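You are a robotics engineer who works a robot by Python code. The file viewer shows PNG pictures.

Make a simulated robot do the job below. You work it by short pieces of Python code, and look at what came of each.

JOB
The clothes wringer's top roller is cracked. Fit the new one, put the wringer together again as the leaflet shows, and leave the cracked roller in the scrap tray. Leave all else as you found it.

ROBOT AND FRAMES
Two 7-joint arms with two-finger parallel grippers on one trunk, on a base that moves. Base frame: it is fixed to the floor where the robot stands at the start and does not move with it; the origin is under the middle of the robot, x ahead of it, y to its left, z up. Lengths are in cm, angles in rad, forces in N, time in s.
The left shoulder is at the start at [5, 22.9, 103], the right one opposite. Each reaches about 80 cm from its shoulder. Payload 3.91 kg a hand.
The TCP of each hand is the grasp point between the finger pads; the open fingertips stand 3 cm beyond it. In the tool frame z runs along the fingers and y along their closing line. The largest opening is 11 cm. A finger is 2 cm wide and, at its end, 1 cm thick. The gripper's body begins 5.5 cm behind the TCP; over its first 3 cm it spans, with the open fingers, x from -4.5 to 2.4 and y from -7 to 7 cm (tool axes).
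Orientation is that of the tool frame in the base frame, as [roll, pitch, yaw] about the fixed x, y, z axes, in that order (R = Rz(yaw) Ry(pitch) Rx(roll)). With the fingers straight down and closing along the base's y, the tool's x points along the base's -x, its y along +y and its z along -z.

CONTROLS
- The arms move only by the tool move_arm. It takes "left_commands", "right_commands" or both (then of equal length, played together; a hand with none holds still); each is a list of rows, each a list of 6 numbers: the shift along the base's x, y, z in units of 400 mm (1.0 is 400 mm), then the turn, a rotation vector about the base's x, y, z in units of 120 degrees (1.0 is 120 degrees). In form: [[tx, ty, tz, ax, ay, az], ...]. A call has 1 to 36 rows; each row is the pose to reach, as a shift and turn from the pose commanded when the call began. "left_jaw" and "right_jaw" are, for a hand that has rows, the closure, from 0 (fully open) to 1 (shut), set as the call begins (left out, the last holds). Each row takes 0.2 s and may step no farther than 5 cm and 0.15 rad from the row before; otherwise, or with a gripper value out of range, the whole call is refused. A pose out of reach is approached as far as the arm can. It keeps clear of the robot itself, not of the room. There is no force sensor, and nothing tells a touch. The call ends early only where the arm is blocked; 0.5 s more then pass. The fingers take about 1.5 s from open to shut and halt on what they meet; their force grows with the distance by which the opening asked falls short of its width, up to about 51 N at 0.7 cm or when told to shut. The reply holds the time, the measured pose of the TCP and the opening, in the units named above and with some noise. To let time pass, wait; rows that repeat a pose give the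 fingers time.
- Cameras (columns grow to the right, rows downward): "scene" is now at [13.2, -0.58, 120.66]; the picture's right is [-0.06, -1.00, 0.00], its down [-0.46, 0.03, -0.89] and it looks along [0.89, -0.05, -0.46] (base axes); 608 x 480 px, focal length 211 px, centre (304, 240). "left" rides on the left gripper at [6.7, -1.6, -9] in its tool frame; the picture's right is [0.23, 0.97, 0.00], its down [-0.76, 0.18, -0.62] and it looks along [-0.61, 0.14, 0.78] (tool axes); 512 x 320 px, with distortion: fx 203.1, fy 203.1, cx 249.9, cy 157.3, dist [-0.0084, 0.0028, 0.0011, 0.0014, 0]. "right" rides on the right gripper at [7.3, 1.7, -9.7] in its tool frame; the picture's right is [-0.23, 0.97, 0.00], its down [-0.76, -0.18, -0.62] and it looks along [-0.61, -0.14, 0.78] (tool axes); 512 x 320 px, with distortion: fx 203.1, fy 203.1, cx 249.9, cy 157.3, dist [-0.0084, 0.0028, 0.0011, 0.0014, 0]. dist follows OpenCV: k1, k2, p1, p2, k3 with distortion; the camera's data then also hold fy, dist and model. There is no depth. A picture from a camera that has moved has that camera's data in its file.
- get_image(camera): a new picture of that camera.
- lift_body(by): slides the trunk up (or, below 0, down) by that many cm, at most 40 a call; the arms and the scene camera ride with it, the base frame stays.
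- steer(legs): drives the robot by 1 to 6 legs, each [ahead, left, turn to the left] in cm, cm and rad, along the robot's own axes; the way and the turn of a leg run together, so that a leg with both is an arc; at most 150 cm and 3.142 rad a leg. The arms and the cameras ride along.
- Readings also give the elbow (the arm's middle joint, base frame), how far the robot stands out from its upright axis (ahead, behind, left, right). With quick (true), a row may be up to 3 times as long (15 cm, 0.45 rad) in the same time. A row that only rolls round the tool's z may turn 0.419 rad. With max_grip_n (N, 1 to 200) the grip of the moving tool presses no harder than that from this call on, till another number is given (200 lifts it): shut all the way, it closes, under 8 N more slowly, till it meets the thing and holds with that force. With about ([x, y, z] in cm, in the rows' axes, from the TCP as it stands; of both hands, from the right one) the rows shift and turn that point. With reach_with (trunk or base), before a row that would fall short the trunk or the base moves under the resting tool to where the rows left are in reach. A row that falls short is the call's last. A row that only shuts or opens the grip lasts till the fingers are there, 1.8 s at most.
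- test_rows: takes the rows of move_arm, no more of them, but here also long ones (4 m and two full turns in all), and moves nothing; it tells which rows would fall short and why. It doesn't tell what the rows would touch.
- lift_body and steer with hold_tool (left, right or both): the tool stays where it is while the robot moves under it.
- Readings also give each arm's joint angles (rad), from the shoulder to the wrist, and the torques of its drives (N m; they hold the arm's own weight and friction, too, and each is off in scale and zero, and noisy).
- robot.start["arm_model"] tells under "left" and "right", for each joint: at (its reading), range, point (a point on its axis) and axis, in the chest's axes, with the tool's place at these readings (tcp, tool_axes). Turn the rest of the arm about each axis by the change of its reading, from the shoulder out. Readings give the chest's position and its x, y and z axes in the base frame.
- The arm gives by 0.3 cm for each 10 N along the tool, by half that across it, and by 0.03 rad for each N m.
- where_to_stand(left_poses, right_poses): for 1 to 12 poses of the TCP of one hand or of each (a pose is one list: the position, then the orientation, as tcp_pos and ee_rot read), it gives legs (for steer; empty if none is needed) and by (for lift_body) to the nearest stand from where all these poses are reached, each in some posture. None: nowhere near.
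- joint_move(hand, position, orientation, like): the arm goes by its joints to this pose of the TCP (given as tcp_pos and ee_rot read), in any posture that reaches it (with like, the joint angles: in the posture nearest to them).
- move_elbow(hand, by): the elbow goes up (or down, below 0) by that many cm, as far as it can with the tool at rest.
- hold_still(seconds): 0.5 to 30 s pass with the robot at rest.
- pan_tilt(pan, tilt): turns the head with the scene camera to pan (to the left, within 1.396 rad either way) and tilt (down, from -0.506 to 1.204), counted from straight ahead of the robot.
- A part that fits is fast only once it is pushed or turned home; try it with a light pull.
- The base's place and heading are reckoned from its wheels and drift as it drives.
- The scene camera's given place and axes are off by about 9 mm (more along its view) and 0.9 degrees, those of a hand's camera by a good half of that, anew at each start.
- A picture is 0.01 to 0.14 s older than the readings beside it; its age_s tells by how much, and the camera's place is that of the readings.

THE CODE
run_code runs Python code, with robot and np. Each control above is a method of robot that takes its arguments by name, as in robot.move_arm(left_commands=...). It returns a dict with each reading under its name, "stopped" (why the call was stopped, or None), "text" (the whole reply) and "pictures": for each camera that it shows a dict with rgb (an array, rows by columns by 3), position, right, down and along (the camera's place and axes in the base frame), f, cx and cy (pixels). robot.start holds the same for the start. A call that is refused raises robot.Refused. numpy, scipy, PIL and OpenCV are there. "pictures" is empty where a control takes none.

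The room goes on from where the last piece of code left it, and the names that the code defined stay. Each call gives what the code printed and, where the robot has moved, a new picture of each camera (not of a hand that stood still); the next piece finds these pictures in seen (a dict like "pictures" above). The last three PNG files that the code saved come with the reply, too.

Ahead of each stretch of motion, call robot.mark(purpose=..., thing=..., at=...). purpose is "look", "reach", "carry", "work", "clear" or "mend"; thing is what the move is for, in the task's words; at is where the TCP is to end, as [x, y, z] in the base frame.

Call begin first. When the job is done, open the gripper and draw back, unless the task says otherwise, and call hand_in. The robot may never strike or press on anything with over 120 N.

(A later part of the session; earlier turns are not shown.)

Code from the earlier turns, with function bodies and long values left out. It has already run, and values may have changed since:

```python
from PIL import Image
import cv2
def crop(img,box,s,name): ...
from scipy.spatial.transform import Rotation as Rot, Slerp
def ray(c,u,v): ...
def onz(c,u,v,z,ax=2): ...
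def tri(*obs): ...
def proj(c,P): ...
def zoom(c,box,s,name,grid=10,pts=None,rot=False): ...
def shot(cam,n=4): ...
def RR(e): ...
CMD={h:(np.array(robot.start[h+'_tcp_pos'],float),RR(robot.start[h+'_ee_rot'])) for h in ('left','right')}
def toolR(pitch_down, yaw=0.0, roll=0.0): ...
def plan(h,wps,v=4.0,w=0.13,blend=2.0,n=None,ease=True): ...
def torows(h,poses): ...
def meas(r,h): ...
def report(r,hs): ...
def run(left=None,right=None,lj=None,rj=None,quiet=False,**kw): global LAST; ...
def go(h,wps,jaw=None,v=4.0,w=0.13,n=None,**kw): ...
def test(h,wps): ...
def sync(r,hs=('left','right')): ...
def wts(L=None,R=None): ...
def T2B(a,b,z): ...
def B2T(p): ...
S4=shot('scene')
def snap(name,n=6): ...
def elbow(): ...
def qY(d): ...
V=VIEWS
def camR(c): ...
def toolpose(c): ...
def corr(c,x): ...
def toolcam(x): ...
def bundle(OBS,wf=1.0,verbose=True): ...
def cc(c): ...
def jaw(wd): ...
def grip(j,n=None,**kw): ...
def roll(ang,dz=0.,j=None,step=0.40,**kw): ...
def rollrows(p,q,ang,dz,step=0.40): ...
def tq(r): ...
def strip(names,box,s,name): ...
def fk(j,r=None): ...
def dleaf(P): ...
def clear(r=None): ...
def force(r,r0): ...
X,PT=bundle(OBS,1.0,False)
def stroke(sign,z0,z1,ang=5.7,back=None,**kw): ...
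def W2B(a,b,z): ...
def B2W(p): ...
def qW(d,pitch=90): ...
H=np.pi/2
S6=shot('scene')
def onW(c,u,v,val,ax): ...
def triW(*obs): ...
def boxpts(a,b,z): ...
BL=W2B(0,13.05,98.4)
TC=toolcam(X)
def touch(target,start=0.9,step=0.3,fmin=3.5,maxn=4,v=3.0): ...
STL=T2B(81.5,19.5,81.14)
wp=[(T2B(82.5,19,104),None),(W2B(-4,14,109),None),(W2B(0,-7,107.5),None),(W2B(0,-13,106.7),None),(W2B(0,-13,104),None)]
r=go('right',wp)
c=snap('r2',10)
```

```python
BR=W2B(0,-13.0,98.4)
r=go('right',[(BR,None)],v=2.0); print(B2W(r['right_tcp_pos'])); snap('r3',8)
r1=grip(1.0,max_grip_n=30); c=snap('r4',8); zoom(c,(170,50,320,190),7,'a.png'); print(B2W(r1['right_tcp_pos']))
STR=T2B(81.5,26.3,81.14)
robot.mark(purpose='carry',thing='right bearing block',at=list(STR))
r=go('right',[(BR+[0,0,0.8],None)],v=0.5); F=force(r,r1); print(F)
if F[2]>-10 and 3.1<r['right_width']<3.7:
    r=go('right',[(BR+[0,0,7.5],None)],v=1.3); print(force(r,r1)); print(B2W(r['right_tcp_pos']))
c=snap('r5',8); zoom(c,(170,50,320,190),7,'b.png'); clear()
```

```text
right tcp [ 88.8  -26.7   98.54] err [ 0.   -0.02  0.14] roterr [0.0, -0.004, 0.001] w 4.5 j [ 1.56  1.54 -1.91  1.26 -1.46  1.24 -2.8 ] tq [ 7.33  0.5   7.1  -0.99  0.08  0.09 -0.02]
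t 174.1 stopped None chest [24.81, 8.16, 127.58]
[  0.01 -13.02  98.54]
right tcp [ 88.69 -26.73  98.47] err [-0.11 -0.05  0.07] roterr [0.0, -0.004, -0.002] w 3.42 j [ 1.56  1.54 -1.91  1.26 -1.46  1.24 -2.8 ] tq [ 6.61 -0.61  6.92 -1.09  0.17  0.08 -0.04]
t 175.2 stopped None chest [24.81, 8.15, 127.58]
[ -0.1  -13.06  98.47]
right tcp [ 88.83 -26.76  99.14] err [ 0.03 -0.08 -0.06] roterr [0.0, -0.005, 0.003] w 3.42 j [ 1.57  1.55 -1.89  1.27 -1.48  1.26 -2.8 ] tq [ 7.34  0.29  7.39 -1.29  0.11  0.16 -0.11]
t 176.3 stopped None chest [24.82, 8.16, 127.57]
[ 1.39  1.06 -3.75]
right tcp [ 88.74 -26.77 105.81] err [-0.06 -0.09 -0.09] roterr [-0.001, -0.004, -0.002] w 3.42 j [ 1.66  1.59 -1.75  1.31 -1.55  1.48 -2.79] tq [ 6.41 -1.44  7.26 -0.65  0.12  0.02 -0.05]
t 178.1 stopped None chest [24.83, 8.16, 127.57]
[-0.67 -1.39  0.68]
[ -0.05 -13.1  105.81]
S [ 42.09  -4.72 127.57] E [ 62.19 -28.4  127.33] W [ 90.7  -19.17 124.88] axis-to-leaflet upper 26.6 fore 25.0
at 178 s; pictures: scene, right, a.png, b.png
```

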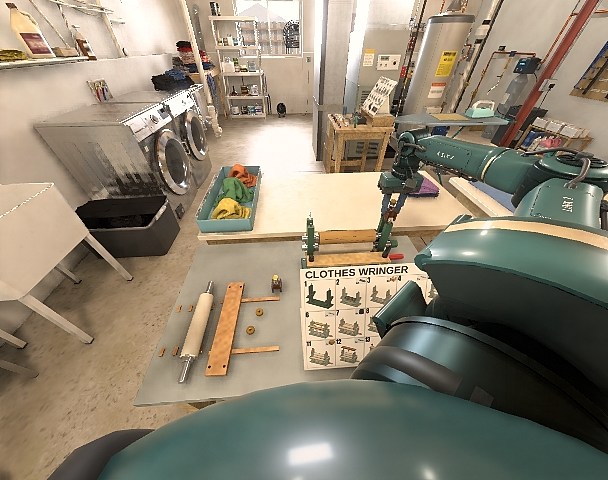

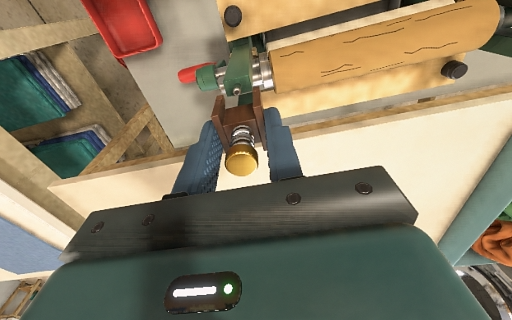

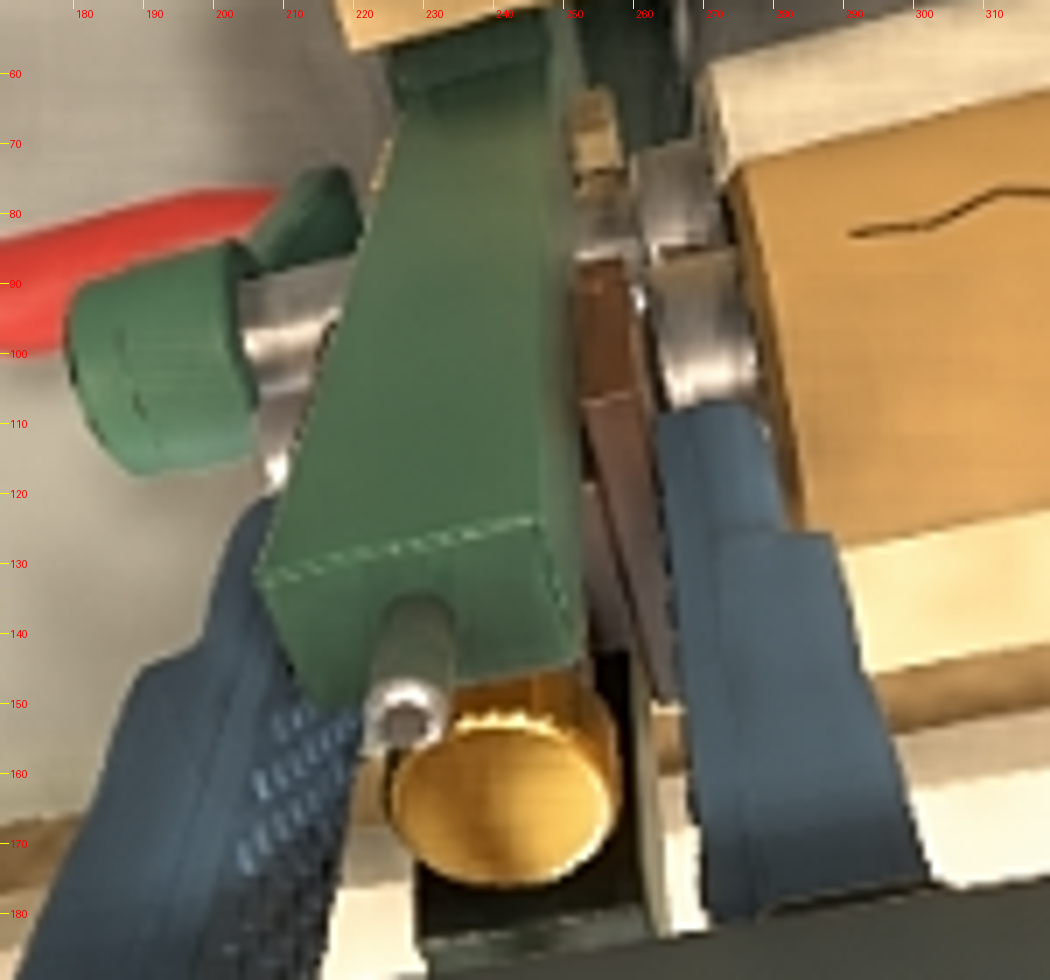

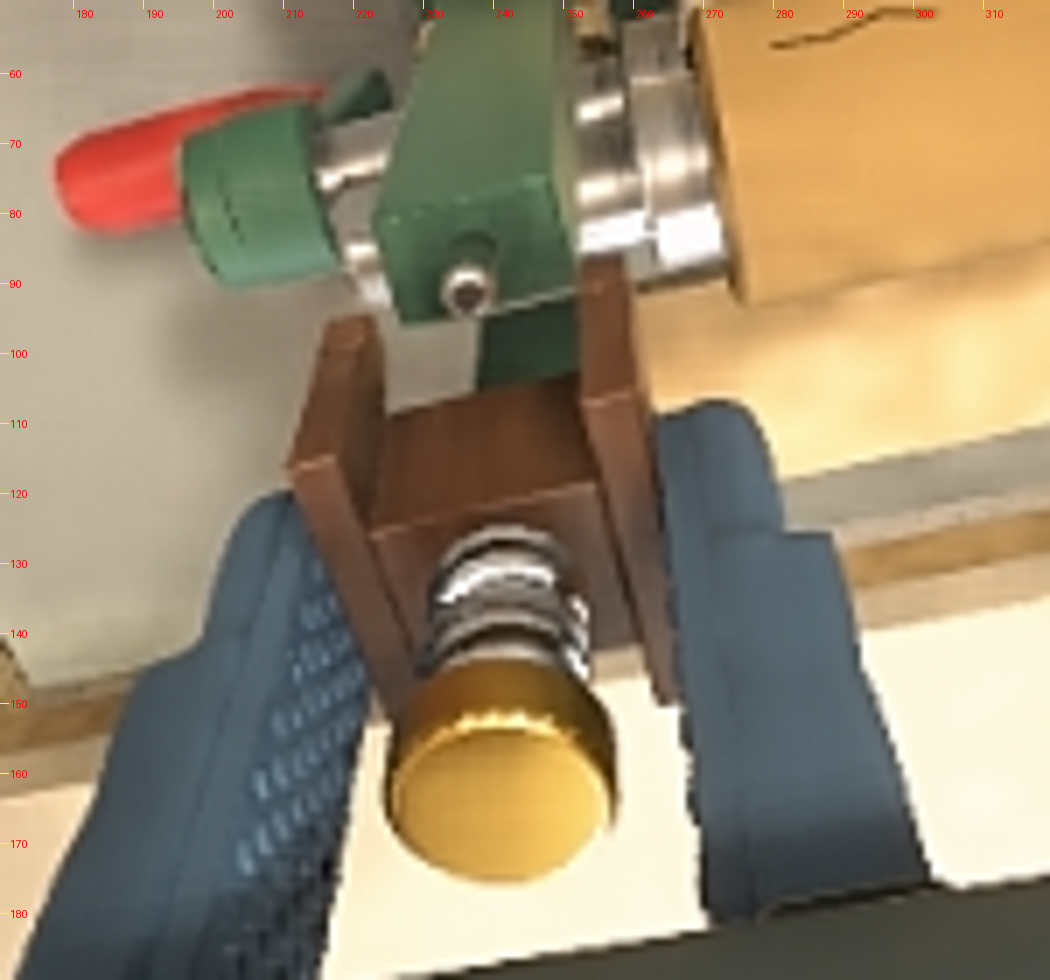

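```python
r=go('right',[(BR+[0,0,11],None),(W2B(-3,-6,110.5),None),(W2B(-6,18,110),None),(T2B(81.5,26.3,102),None),(T2B(81.5,26.3,91),None)],v=2.9); clear()
c=snap('r6',4); zoom(c,(130,30,350,190),5,'a.png')
```

```text
right tcp [83.47 19.44 91.11] err [0.03 0.15 0.11] roterr [0.0, -0.003, 0.0] w 3.42 j [ 1.38  0.56 -1.82  1.18 -1.59  1.18 -1.86] tq [16.59  0.69  6.7  -0.57  0.07  0.03 -0.02]
t 183.1 stopped None chest [24.83, 8.18, 127.11]
S [ 42.09  -4.7  127.11] E [ 72.26   0.07 121.5 ] W [ 81.48  26.34 110.14] axis-to-leaflet upper 20.1 fore 16.3
at 183 s; pictures: scene, right, a.png
```

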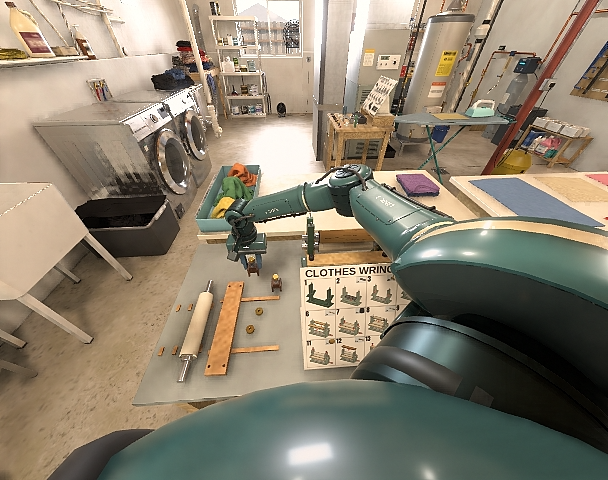

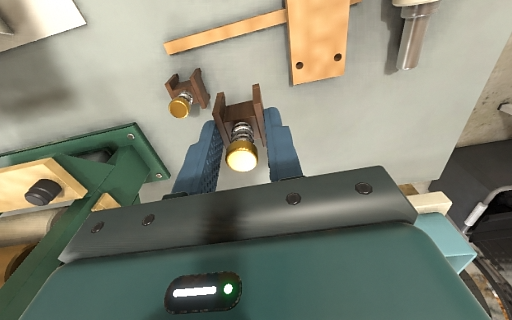

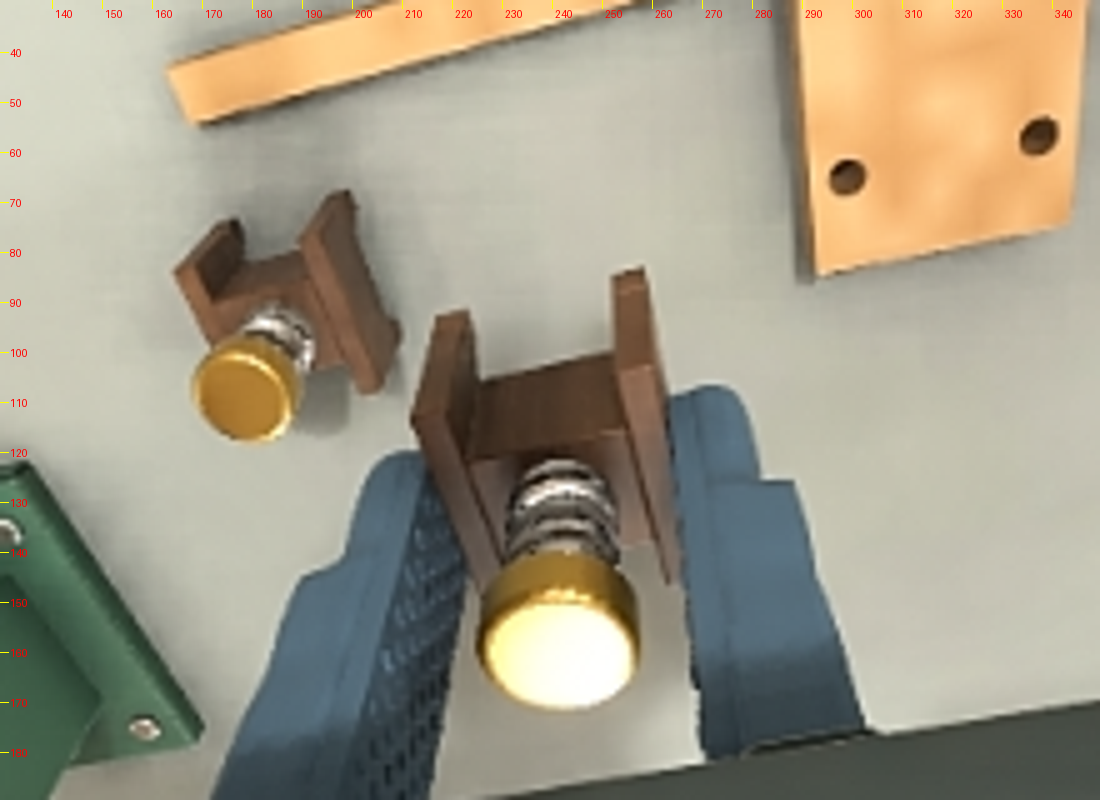

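```python
strip(['r5','r6'],(195,75,285,185),8,'a.png')
def track(a,b,uv,h=5):
    A=cv2.cvtColor(V[a]['rgb'],cv2.COLOR_RGB2GRAY).astype(np.float32);B=cv2.cvtColor(V[b]['rgb'],cv2.COLOR_RGB2GRAY).astype(np.float32)
    s=4;A=cv2.resize(A,None,fx=s,fy=s,interpolation=cv2.INTER_CUBIC);B=cv2.resize(B,None,fx=s,fy=s,interpolation=cv2.INTER_CUBIC)
    u,v=int(uv[0]*s),int(uv[1]*s);H_=h*s;m=8*s
    res=cv2.matchTemplate(B[v-H_-m:v+H_+m,u-H_-m:u+H_+m],A[v-H_:v+H_,u-H_:u+H_],cv2.TM_CCOEFF_NORMED)
    _,mx,_,l=cv2.minMaxLoc(res); return (l[0]-m)/s,(l[1]-m)/s,round(mx,2)
for uv in ((214,115),(256,106),(225,124),(252,119),(241,127),(241,175),(241,145)): print(uv,track('r5','r6',uv,4))
P0=np.array([[1.9,-1.45,1.75],[1.9,1.45,1.75],[1.95,1.45,5.1],[1.95,-1.45,5.1],[0,0,-1.45],[-1.9,1.45,1.75]])
b=proj(TC,P0); print(b)
print('dx .3',(proj(TC,P0+[.3,0,0])-b)[:,1]); print('dz .5',(proj(TC,P0+[0,0,.5])-b)[:,1])
print('rot .05',(proj(TC,Rot.from_rotvec([0,-.05,0]).apply(P0-[0,0,2.4])+[0,0,2.4])-b)[:,1])
```

```text
(214, 115) (1.0, -2.25, 0.78)
(256, 106) (0.25, -2.5, 0.85)
(225, 124) (1.0, -2.5, 0.85)
(252, 119) (-0.25, -3.25, 0.79)
(241, 127) (-0.25, -3.0, 0.94)
(241, 175) (6.75, 6.5, 0.44)
(241, 145) (0.75, -3.5, 0.88)
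[[212.69 115.37]
 [255.77 105.93]
 [254.77  86.36]
 [218.69  94.79]
 [239.39 164.82]
 [266.46 151.98]]
dx .3 [-4.07 -4.34 -3.84 -3.64 -3.84 -3.12]
dz .5 [-3.46 -3.3  -2.28 -2.42 -5.49 -3.96]
rot .05 [-1.08 -1.08  1.29  1.17 -2.5   0.41]
at 183 s; pictures: a.png
```

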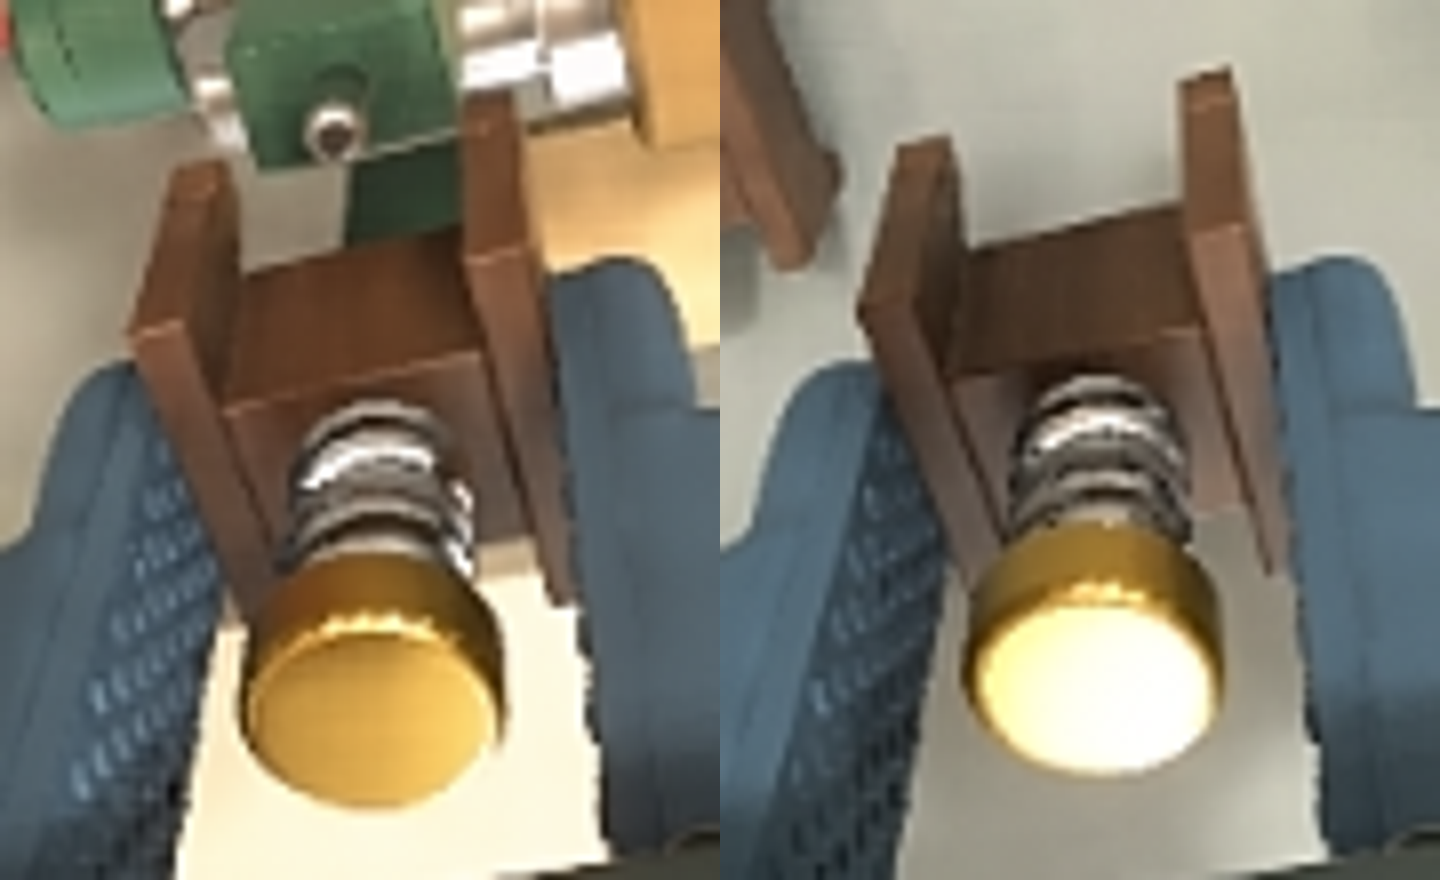

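```python
r,F=touch(T2B(81.5,26.3,81.55),start=1.0,step=0.25,v=2.5)
c=snap('r7',6); zoom(c,(170,50,320,190),6,'b.png')
```

```text
S [ 42.09  -4.71 127.11] E [ 70.38   2.54 116.56] W [ 81.37  26.18 101.57] axis-to-leaflet upper 15.0 fore 10.5
cmd z 81.55 tcp [83.52, 19.3, 81.66] e0 0.02 F [-2.47 -3.21  8.9 ]
at 186 s; pictures: scene, right, b.png
```

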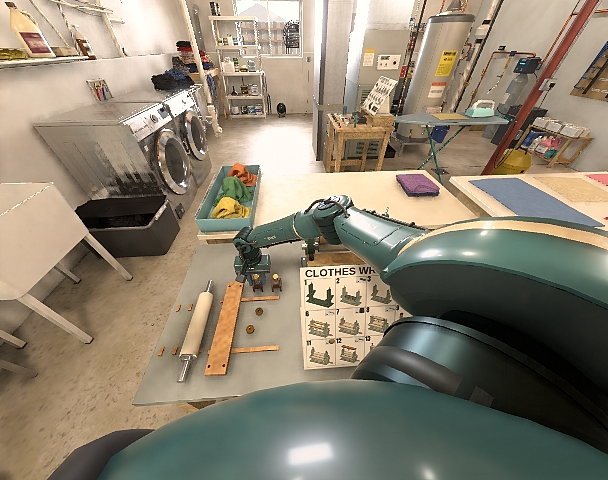

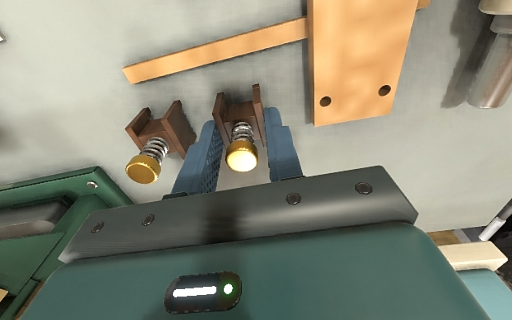

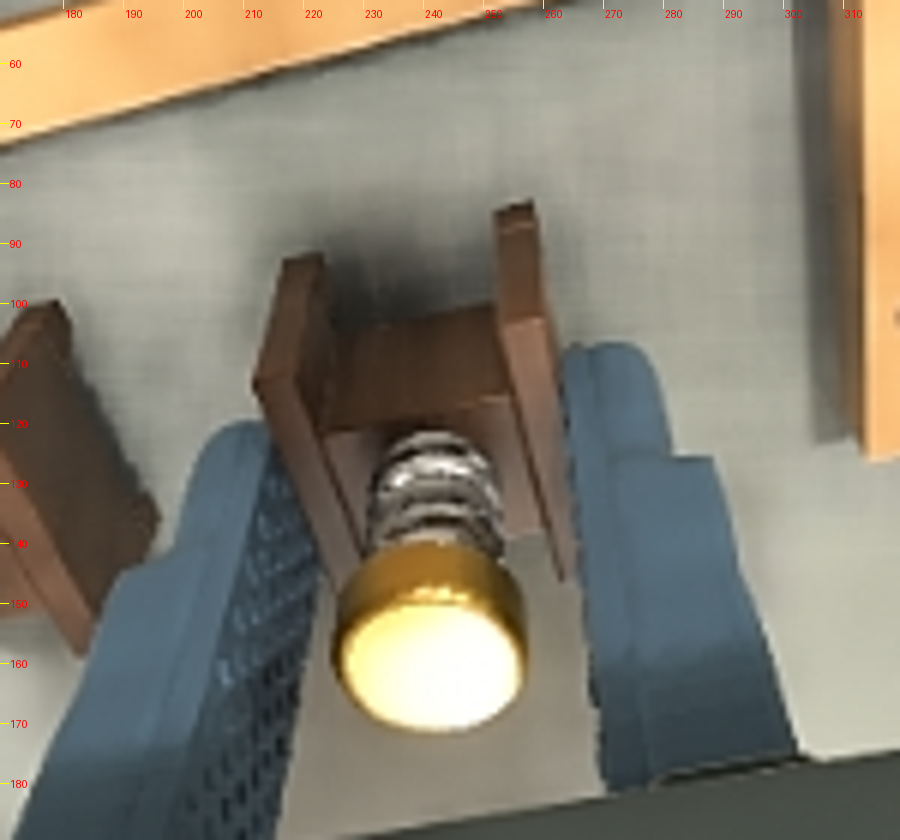

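```python
robot.mark(purpose='clear',thing='right bearing block',at=list(STR+[0,0,8]))
r=grip(jaw(4.5),quiet=True); snap('r8')
r=go('right',[(STR+[0,0,7],None)],v=2.5,quiet=True); c=snap('r9'); zoom(c,(130,30,350,170),5,'b.png')
robot.mark(purpose='reach',thing='cracked roller',at=list(W2B(0,-0.2,95)))
r=go('right',[(T2B(82,25,101),qW(-0.3)),(W2B(-4,17,109),qW(-0.8)),(W2B(0,4,108),qW(-1.4)),(W2B(0,-0.2,103),qW(-H))],jaw=jaw(7.0)); clear()
c=snap('o1'); zoom(c,(100,0,440,190),4.5,'c.png',pts=proj(cc(c),[W2B(a,b,93) for a in (-2.35,2.35) for b in (-10,-5,0,5)]))
o=Image.new('RGB',(1500,1000))
for i,(k,bx) in enumerate((('r5',(60,0,185,83)),('m5',(60,0,185,83)),('m1',(345,0,512,111)),('n1',(0,0,125,83)))):
    zoom(V[k],bx,750/(bx[2]-bx[0]),'t.png'); o.paste(Image.open('t.png'),(750*(i%2),500*(i//2)))
import os; os.remove('t.png'); o.save('a.png')
```

```text
right tcp [ 89.58 -13.87 103.  ] err [0.02 0.03 0.  ] roterr [-0.002, 0.003, -0.005] w 6.97 j [ 1.55  1.39 -1.71  1.43 -1.55  1.42 -0.89] tq [ 9.73  0.73  7.46 -0.43  0.11 -0.06 -0.14]
t 190.9 stopped None chest [24.83, 8.18, 127.11]
S [ 42.09  -4.7  127.11] E [ 66.55 -23.83 126.7 ] W [ 90.51  -6.26 122.09] axis-to-leaflet upper 25.2 fore 24.2
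at 191 s; pictures: scene, right, b.png, c.png, a.png
```

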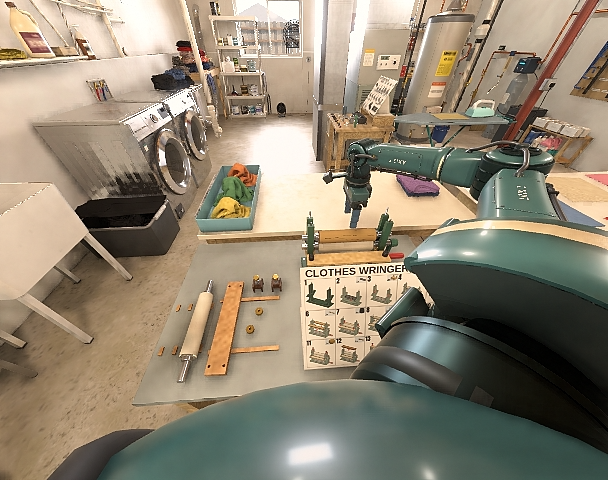

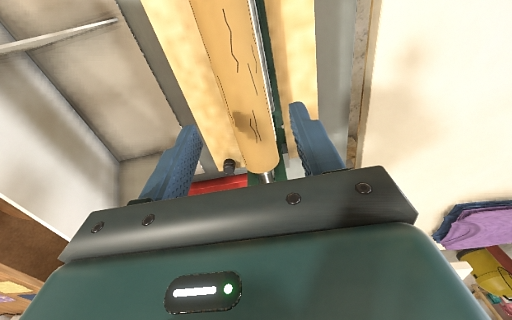

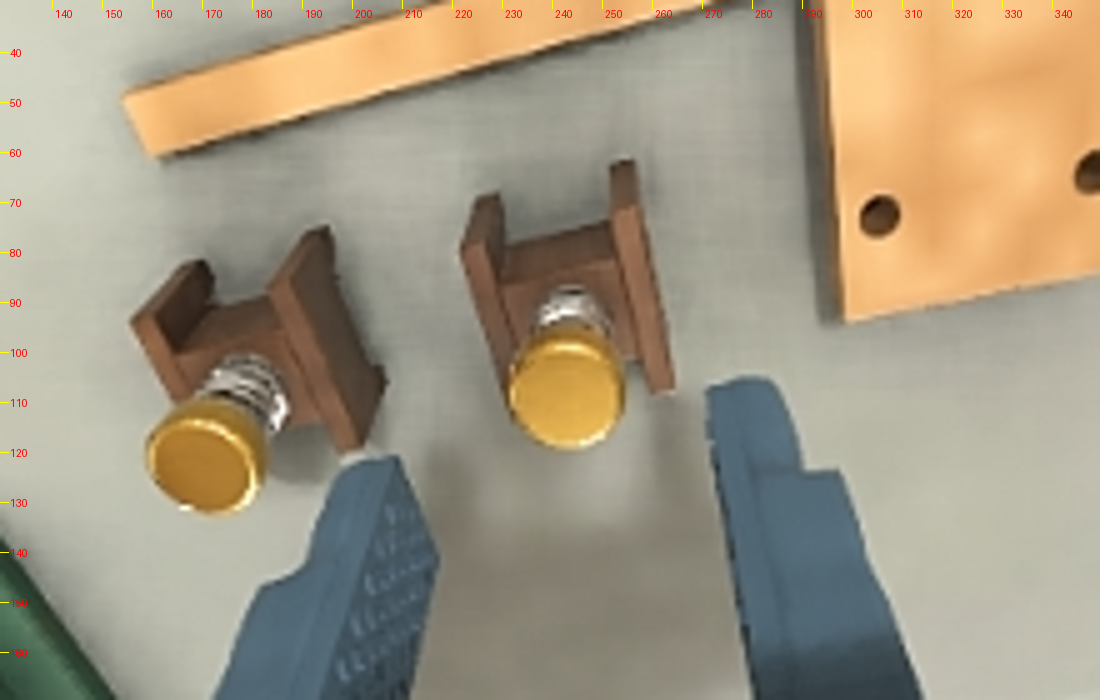

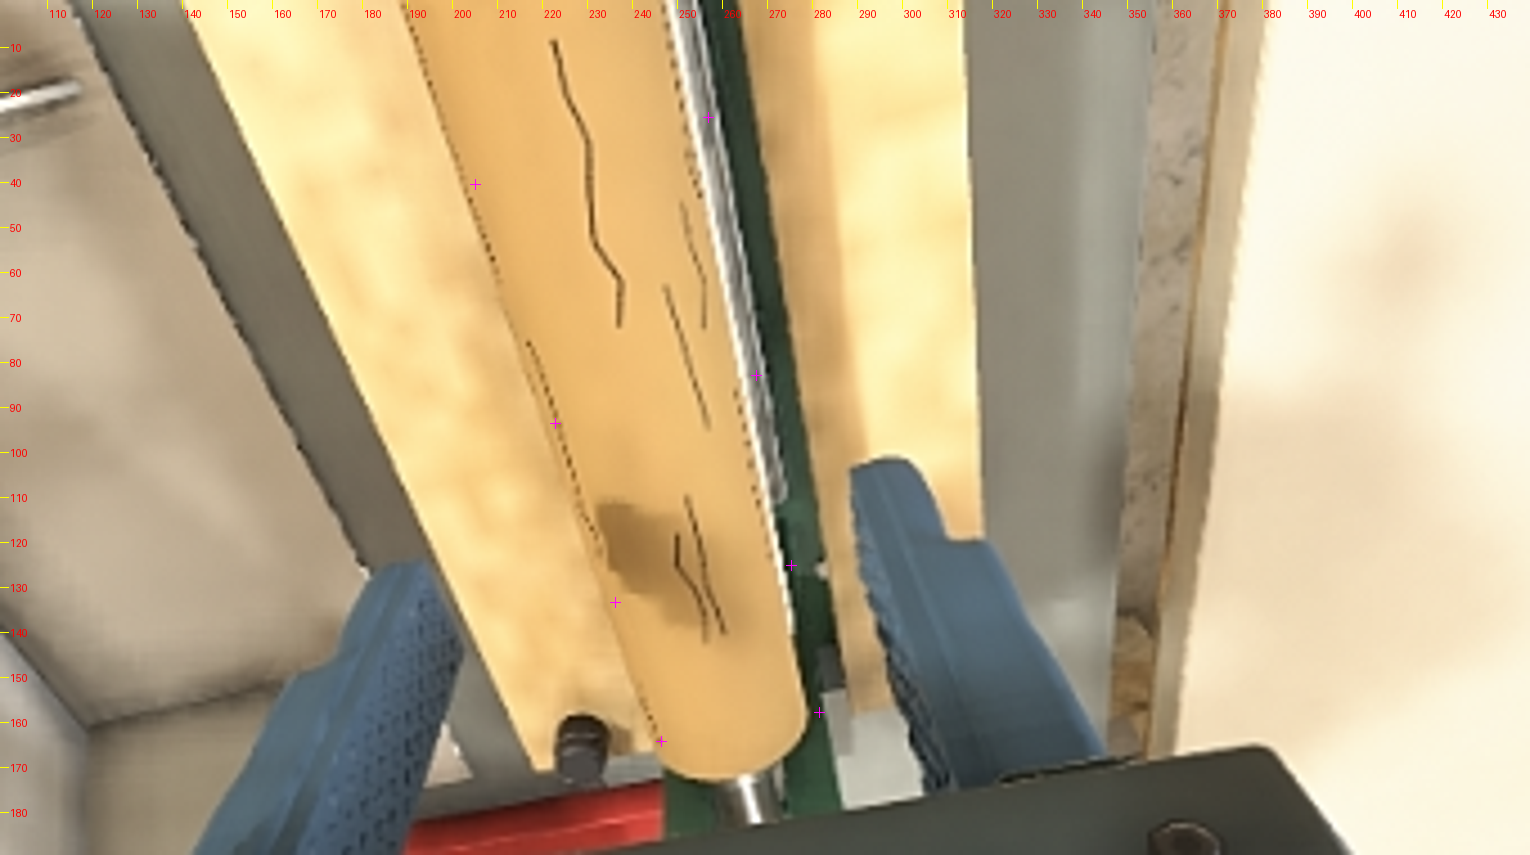

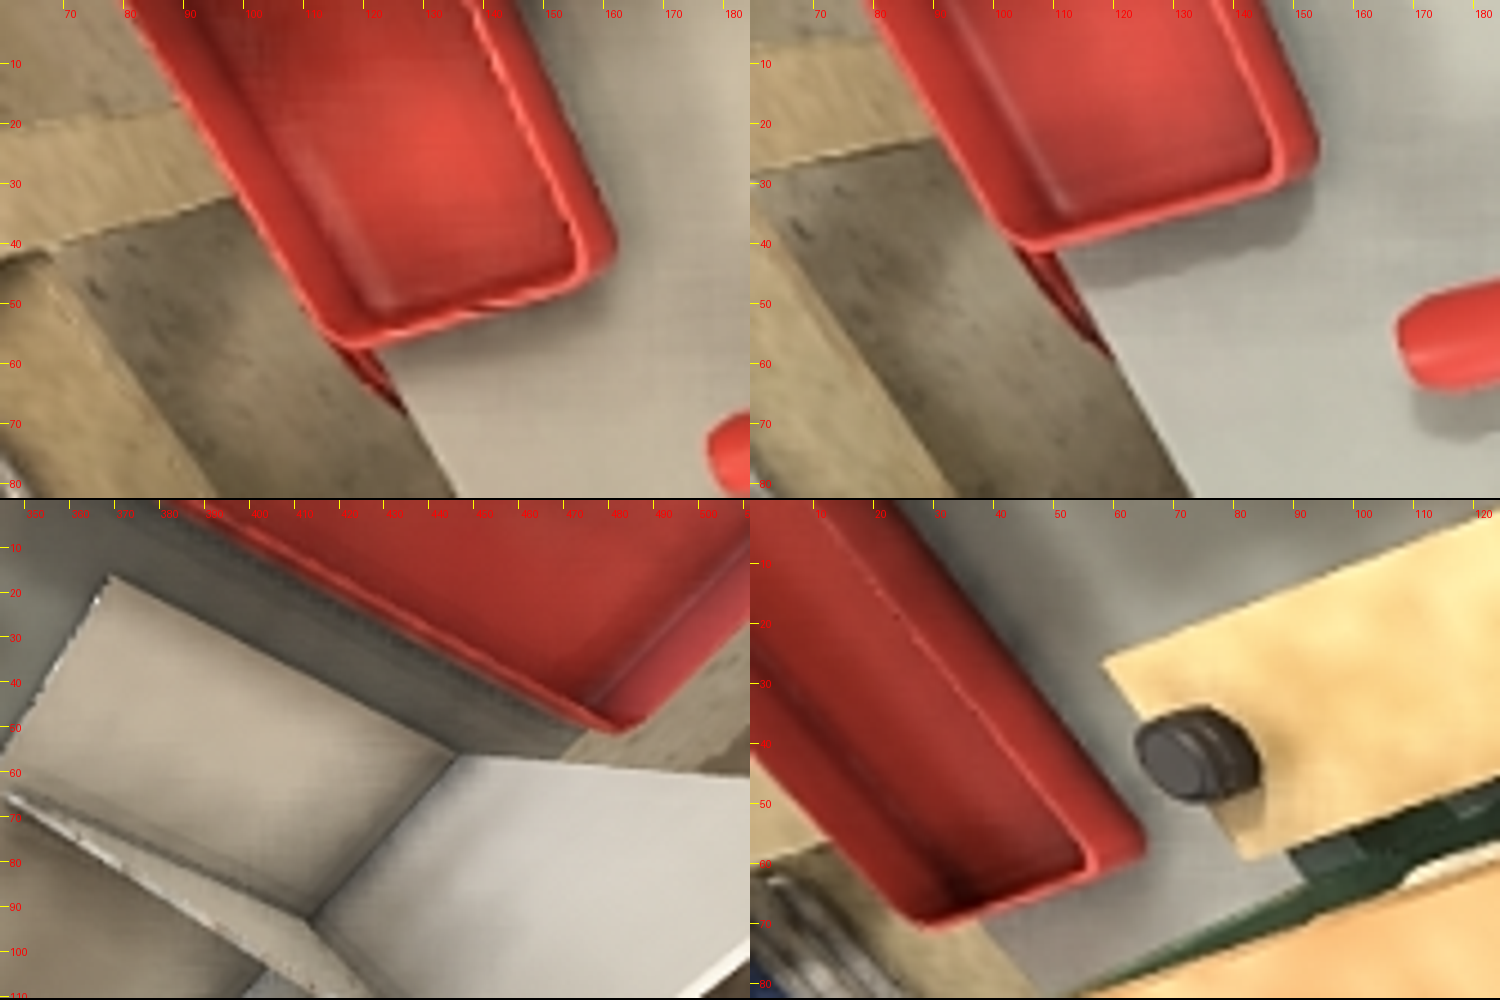

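```python
def triT(*obs):
    P,e=tri(*[(cc(V[k]),u,v) for k,u,v in obs]); return B2T(P),e
def onT(k,u,v,z): return B2T(onz(cc(V[k]),u,v,z))
print(triT(('r5',157.5,46.3),('m5',149,29.3),('n1',57.5,61)))
print(triT(('r5',115.5,58),('m5',104.5,41.5),('n1',28,71.5)))
for z in (78.5,79):
    print(z,'near-left',onT('m1',484,52,z),'left rim',onT('m1',389,0,z),onT('r5',138.5,0,z),onT('n1',11,0,z),'right rim',onT('r5',81,0,z),onT('n1',0,40,z))
print('leaf foot',onT('m1',368.7,16.5,76.2),onT('m1',446.5,56.5,76.2))
o,d=ray(cc(V['m1']),511,60.5); o=B2T(o); d=B2T(d)
for b in (-30.5,-31,-31.5): print(o+d*(b-o[1])/d[1])
s=S6; print('leaf TL',B2T(onz(S4,299.5,261.7,101.5)), 'check nut', B2T(onz(S4,310,204,103.05)),B2T(onz(S4,389,201.3,103.05)))
print('roller edges', [onW(V['o1'],*uv,93,2) for uv in ((189.5,0),(245,162),(247.5,0),(279,155))])
```

```text
(array([ 86.76, -33.48,  78.6 ]), array([0.13, 0.18, 0.05]))
(array([ 86.97, -41.51,  78.45]), array([0.2 , 0.22, 0.03]))
78.5 near-left [ 51.33 -34.    78.5 ] left rim [ 73.7  -33.36  78.5 ] [ 80.46 -33.42  78.5 ] [ 76.47 -33.43  78.5 ] right rim [ 78.66 -41.76  78.5 ] [ 80.89 -41.49  78.5 ]
79 near-left [ 51.86 -33.9   79.  ] left rim [ 73.95 -33.27  79.  ] [ 80.5 -33.2  79. ] [ 76.57 -32.97  79.  ] right rim [ 78.72 -41.43  79.  ] [ 80.94 -40.93  79.  ]
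leaf foot [ 74.09 -30.61  76.2 ] [ 54.98 -31.14  76.2 ]
[ 69.57 -30.5   99.04]
[ 66.79 -31.    96.71]
[ 64.02 -31.5   94.39]
leaf TL [ 69.31  10.75 101.5 ] check nut [ 91.8    6.5  103.05] [ 91.93 -18.9  103.05]
roller edges [array([-2.52,  7.98, 93.  ]), array([-2.45, -9.57, 93.  ]), array([ 1.99,  6.88, 93.  ]), array([ 2.1 , -9.44, 93.  ])]
at 191 s; pictures: none, as the robot has not moved
```

```python
print('rail',onz(TC,381,165.5,-5.5),onz(TC,92,211,-5.5))
ROL=W2B(-0.05,-0.2,95.0)
r=go('right',[(ROL,None)],v=2.5); snap('o2')
r1=grip(1.0,max_grip_n=200); c=snap('o3'); zoom(c,(100,0,440,190),4.5,'a.png'); print(B2W(r1['right_tcp_pos']))
robot.mark(purpose='carry',thing='cracked roller',at=list(T2B(69,-37.6,80.5)))
r=go('right',[(ROL+[0,0,1.5],None)],v=0.7); F=force(r,r1); print(F)
c=snap('o4'); zoom(c,(100,0,440,190),4.5,'b.png'); S7=shot('scene'); zoom(S7,(285,180,425,275),9,'c.png')
```

```text
rail [ 2.34  5.46 -5.5 ] [ 2.37 -5.22 -5.5 ]
right tcp [ 89.44 -14.    94.97] err [-0.07 -0.1  -0.03] roterr [0.0, 0.002, -0.001] w 6.97 j [ 1.38  1.33 -1.76  1.35 -1.53  1.2  -0.91] tq [ 9.75  2.98  6.95 -0.77  0.07 -0.04 -0.02]
t 192.3 stopped None chest [24.82, 8.17, 127.11]
right tcp [ 89.46 -13.97  94.98] err [-0.05 -0.07 -0.02] roterr [-0.001, 0.002, -0.001] w 4.53 j [ 1.38  1.33 -1.76  1.35 -1.53  1.2  -0.91] tq [ 9.94  3.09  7.03 -0.81  0.1  -0.02 -0.07]
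t 193.5 stopped None chest [24.82, 8.18, 127.11]
[-0.09 -0.28 94.98]
right tcp [ 89.45 -13.87  96.51] err [-0.06  0.03  0.01] roterr [-0.001, 0.003, -0.001] w 4.53 j [ 1.41  1.35 -1.74  1.38 -1.54  1.24 -0.9 ] tq [13.44  3.23 10.12 -0.82  0.1   0.14 -0.02]
t 195.3 stopped None chest [24.86, 8.14, 127.04]
[ 0.16 -0.53 -9.68]
at 195 s; pictures: scene, right, a.png, b.png, c.png
```

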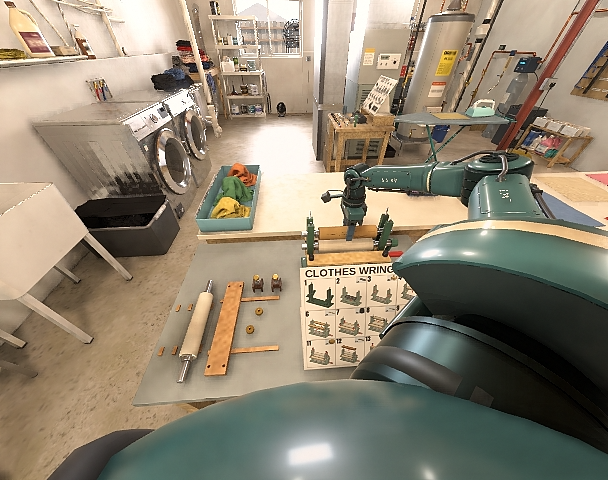

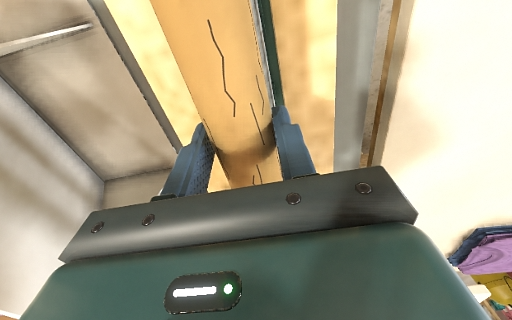

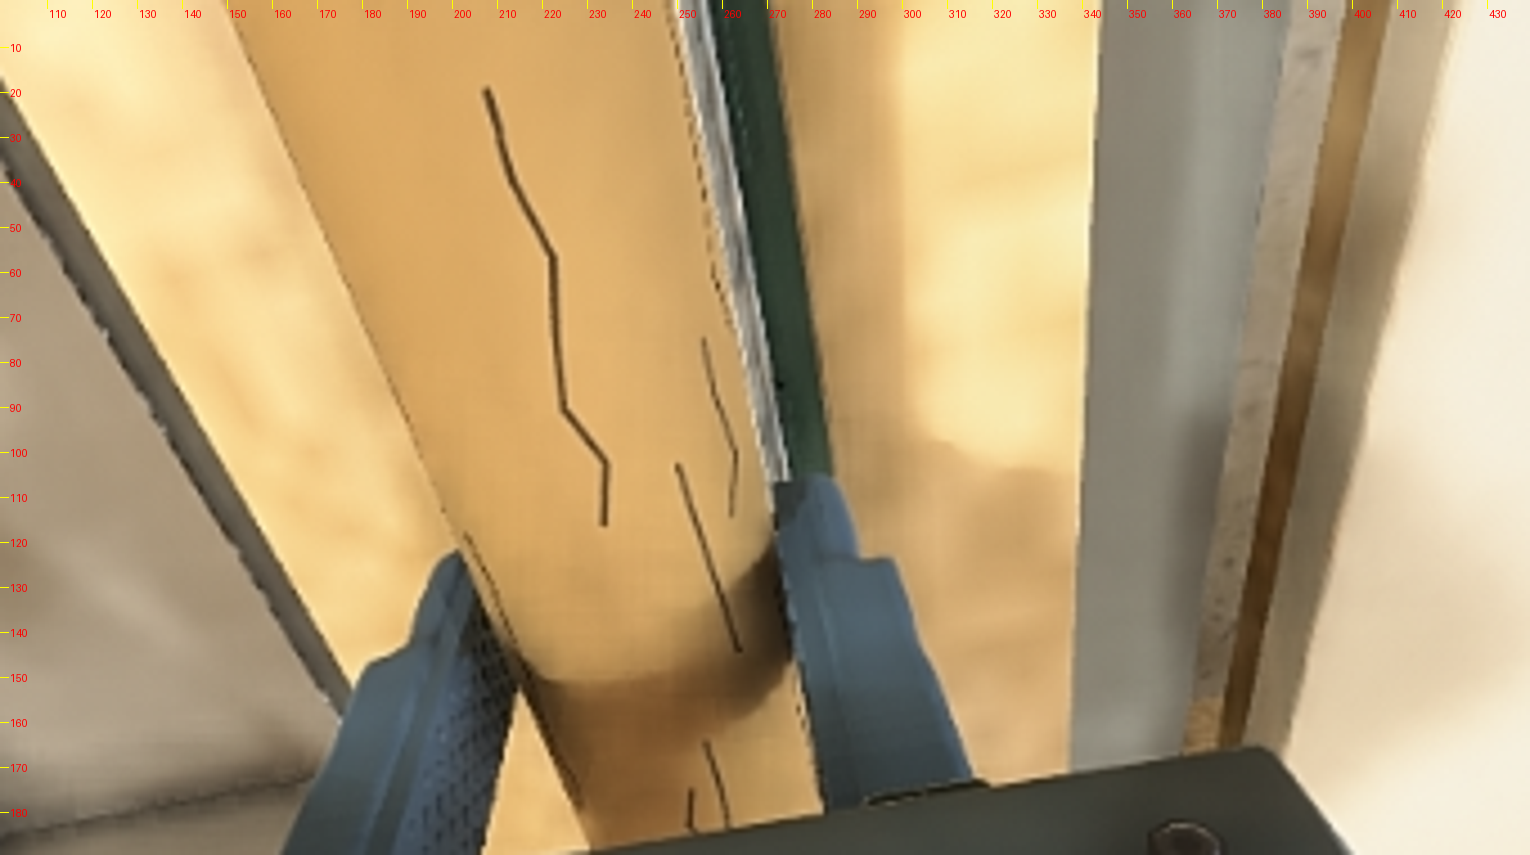

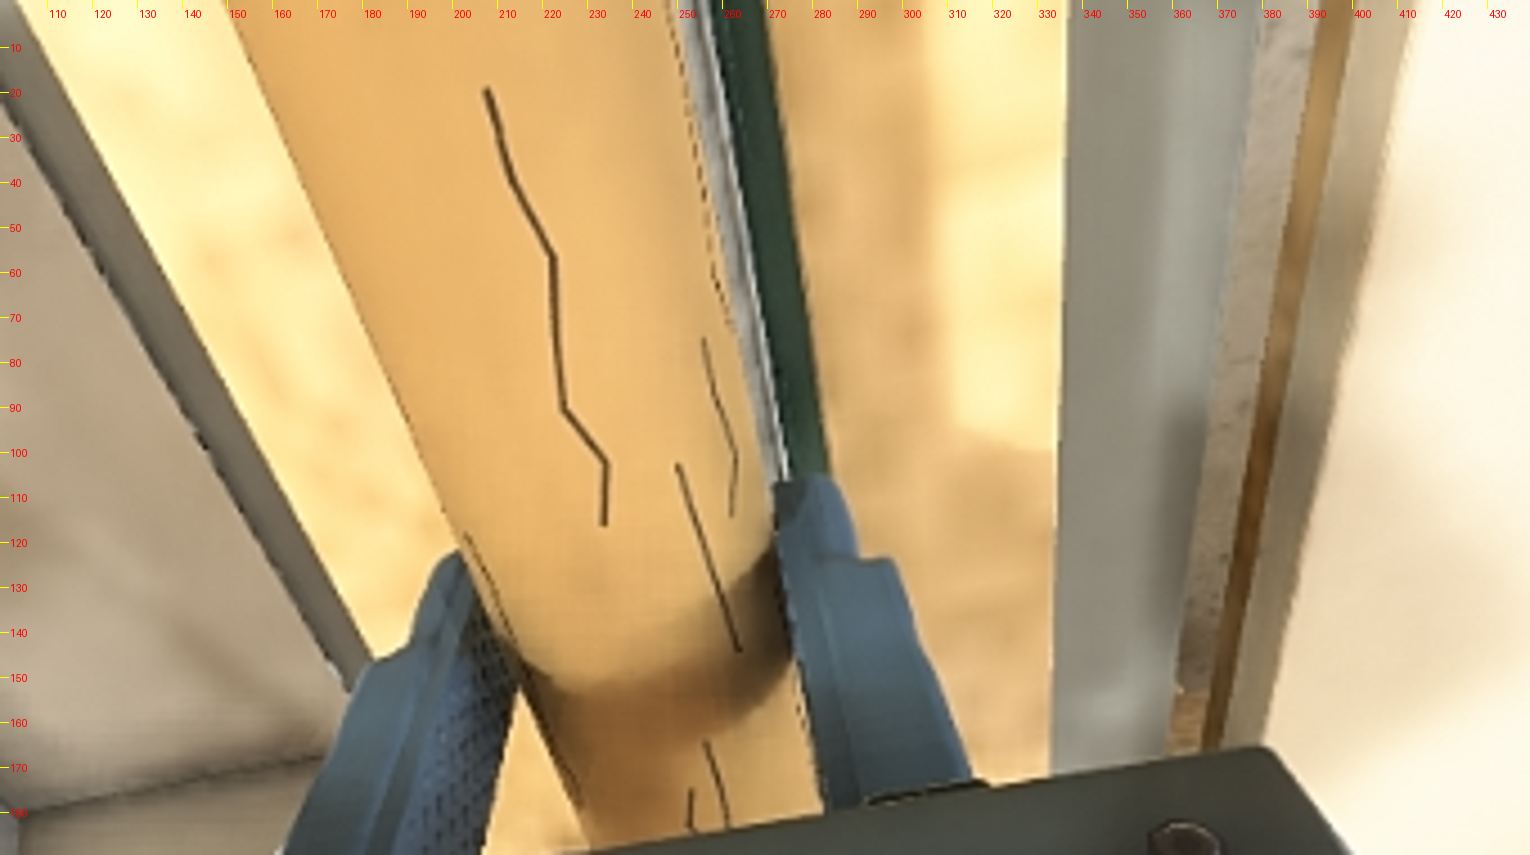

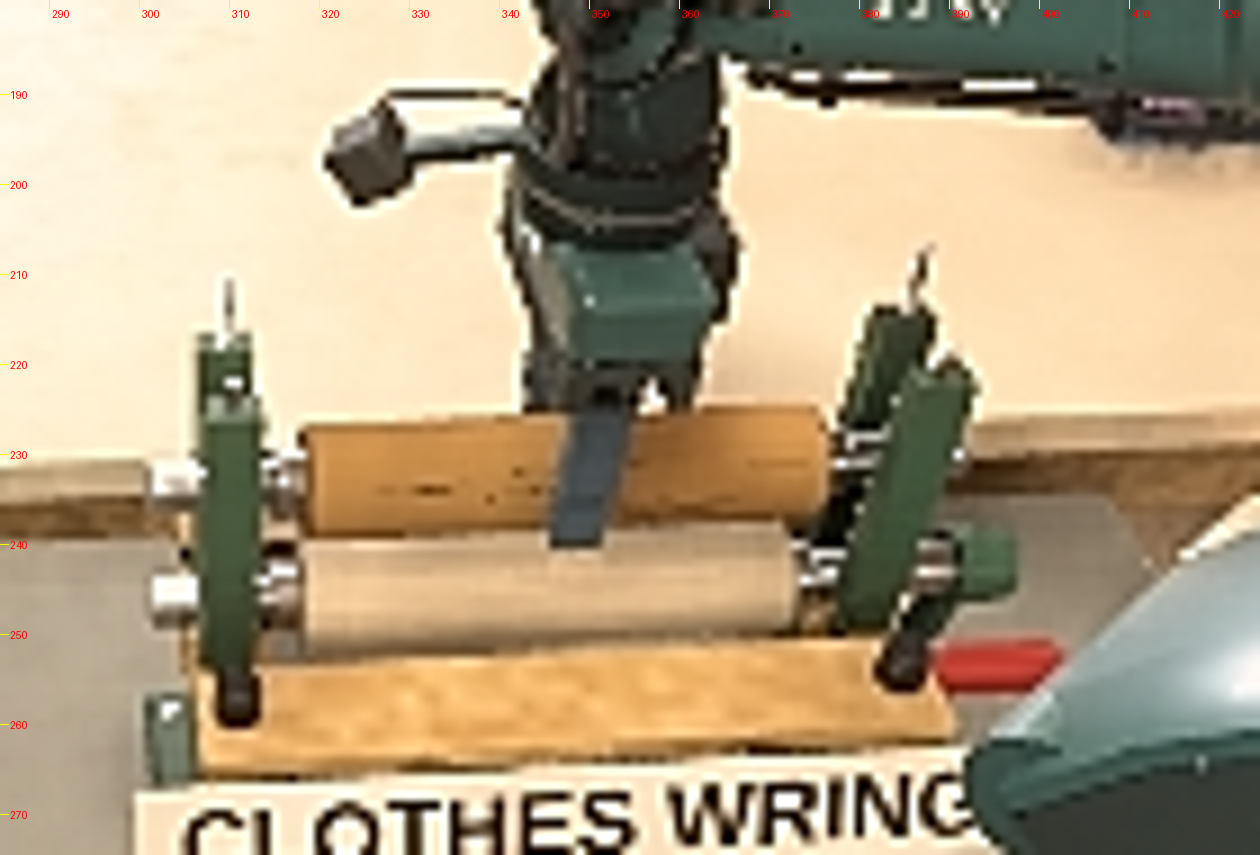

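```python
r=go('right',[(ROL+[0,0,14.5],None)],v=2.2); print(force(r,r1)); snap('o5'); S8=shot('scene'); zoom(S8,(285,170,425,275),9,'c.png')
aT=T2B(1,0,0)
qTR=Rot.from_rotvec(aT*np.radians(8))*qY(-np.pi+0.005)
TRAY=T2B(68.9,-37.55,78.55)-2.0*qTR.apply([0,0,1]); print(TRAY,B2T(TRAY))
wp=[(T2B(82,-27,110.5),qY(-2.4)),(TRAY+T2B(0,-1.2,29),qTR)]
test('right',wp+[(TRAY+[0,0,12],None),(TRAY,None)])
```

```text
right tcp [ 89.58 -13.99 109.61] err [ 0.07 -0.09  0.11] roterr [-0.001, 0.003, -0.001] w 4.53 j [ 1.61  1.41 -1.56  1.45 -1.57  1.62 -0.89] tq [12.24 -1.12 10.36 -0.83  0.19 -0.05 -0.08]
t 197.2 stopped None chest [24.86, 8.14, 127.03]
[-4.91 -6.36 -4.14]
[ 65.44 -43.54  80.53] [ 68.9  -37.83  80.53]
every row is in reach
at 197 s; pictures: scene, right, c.png
```

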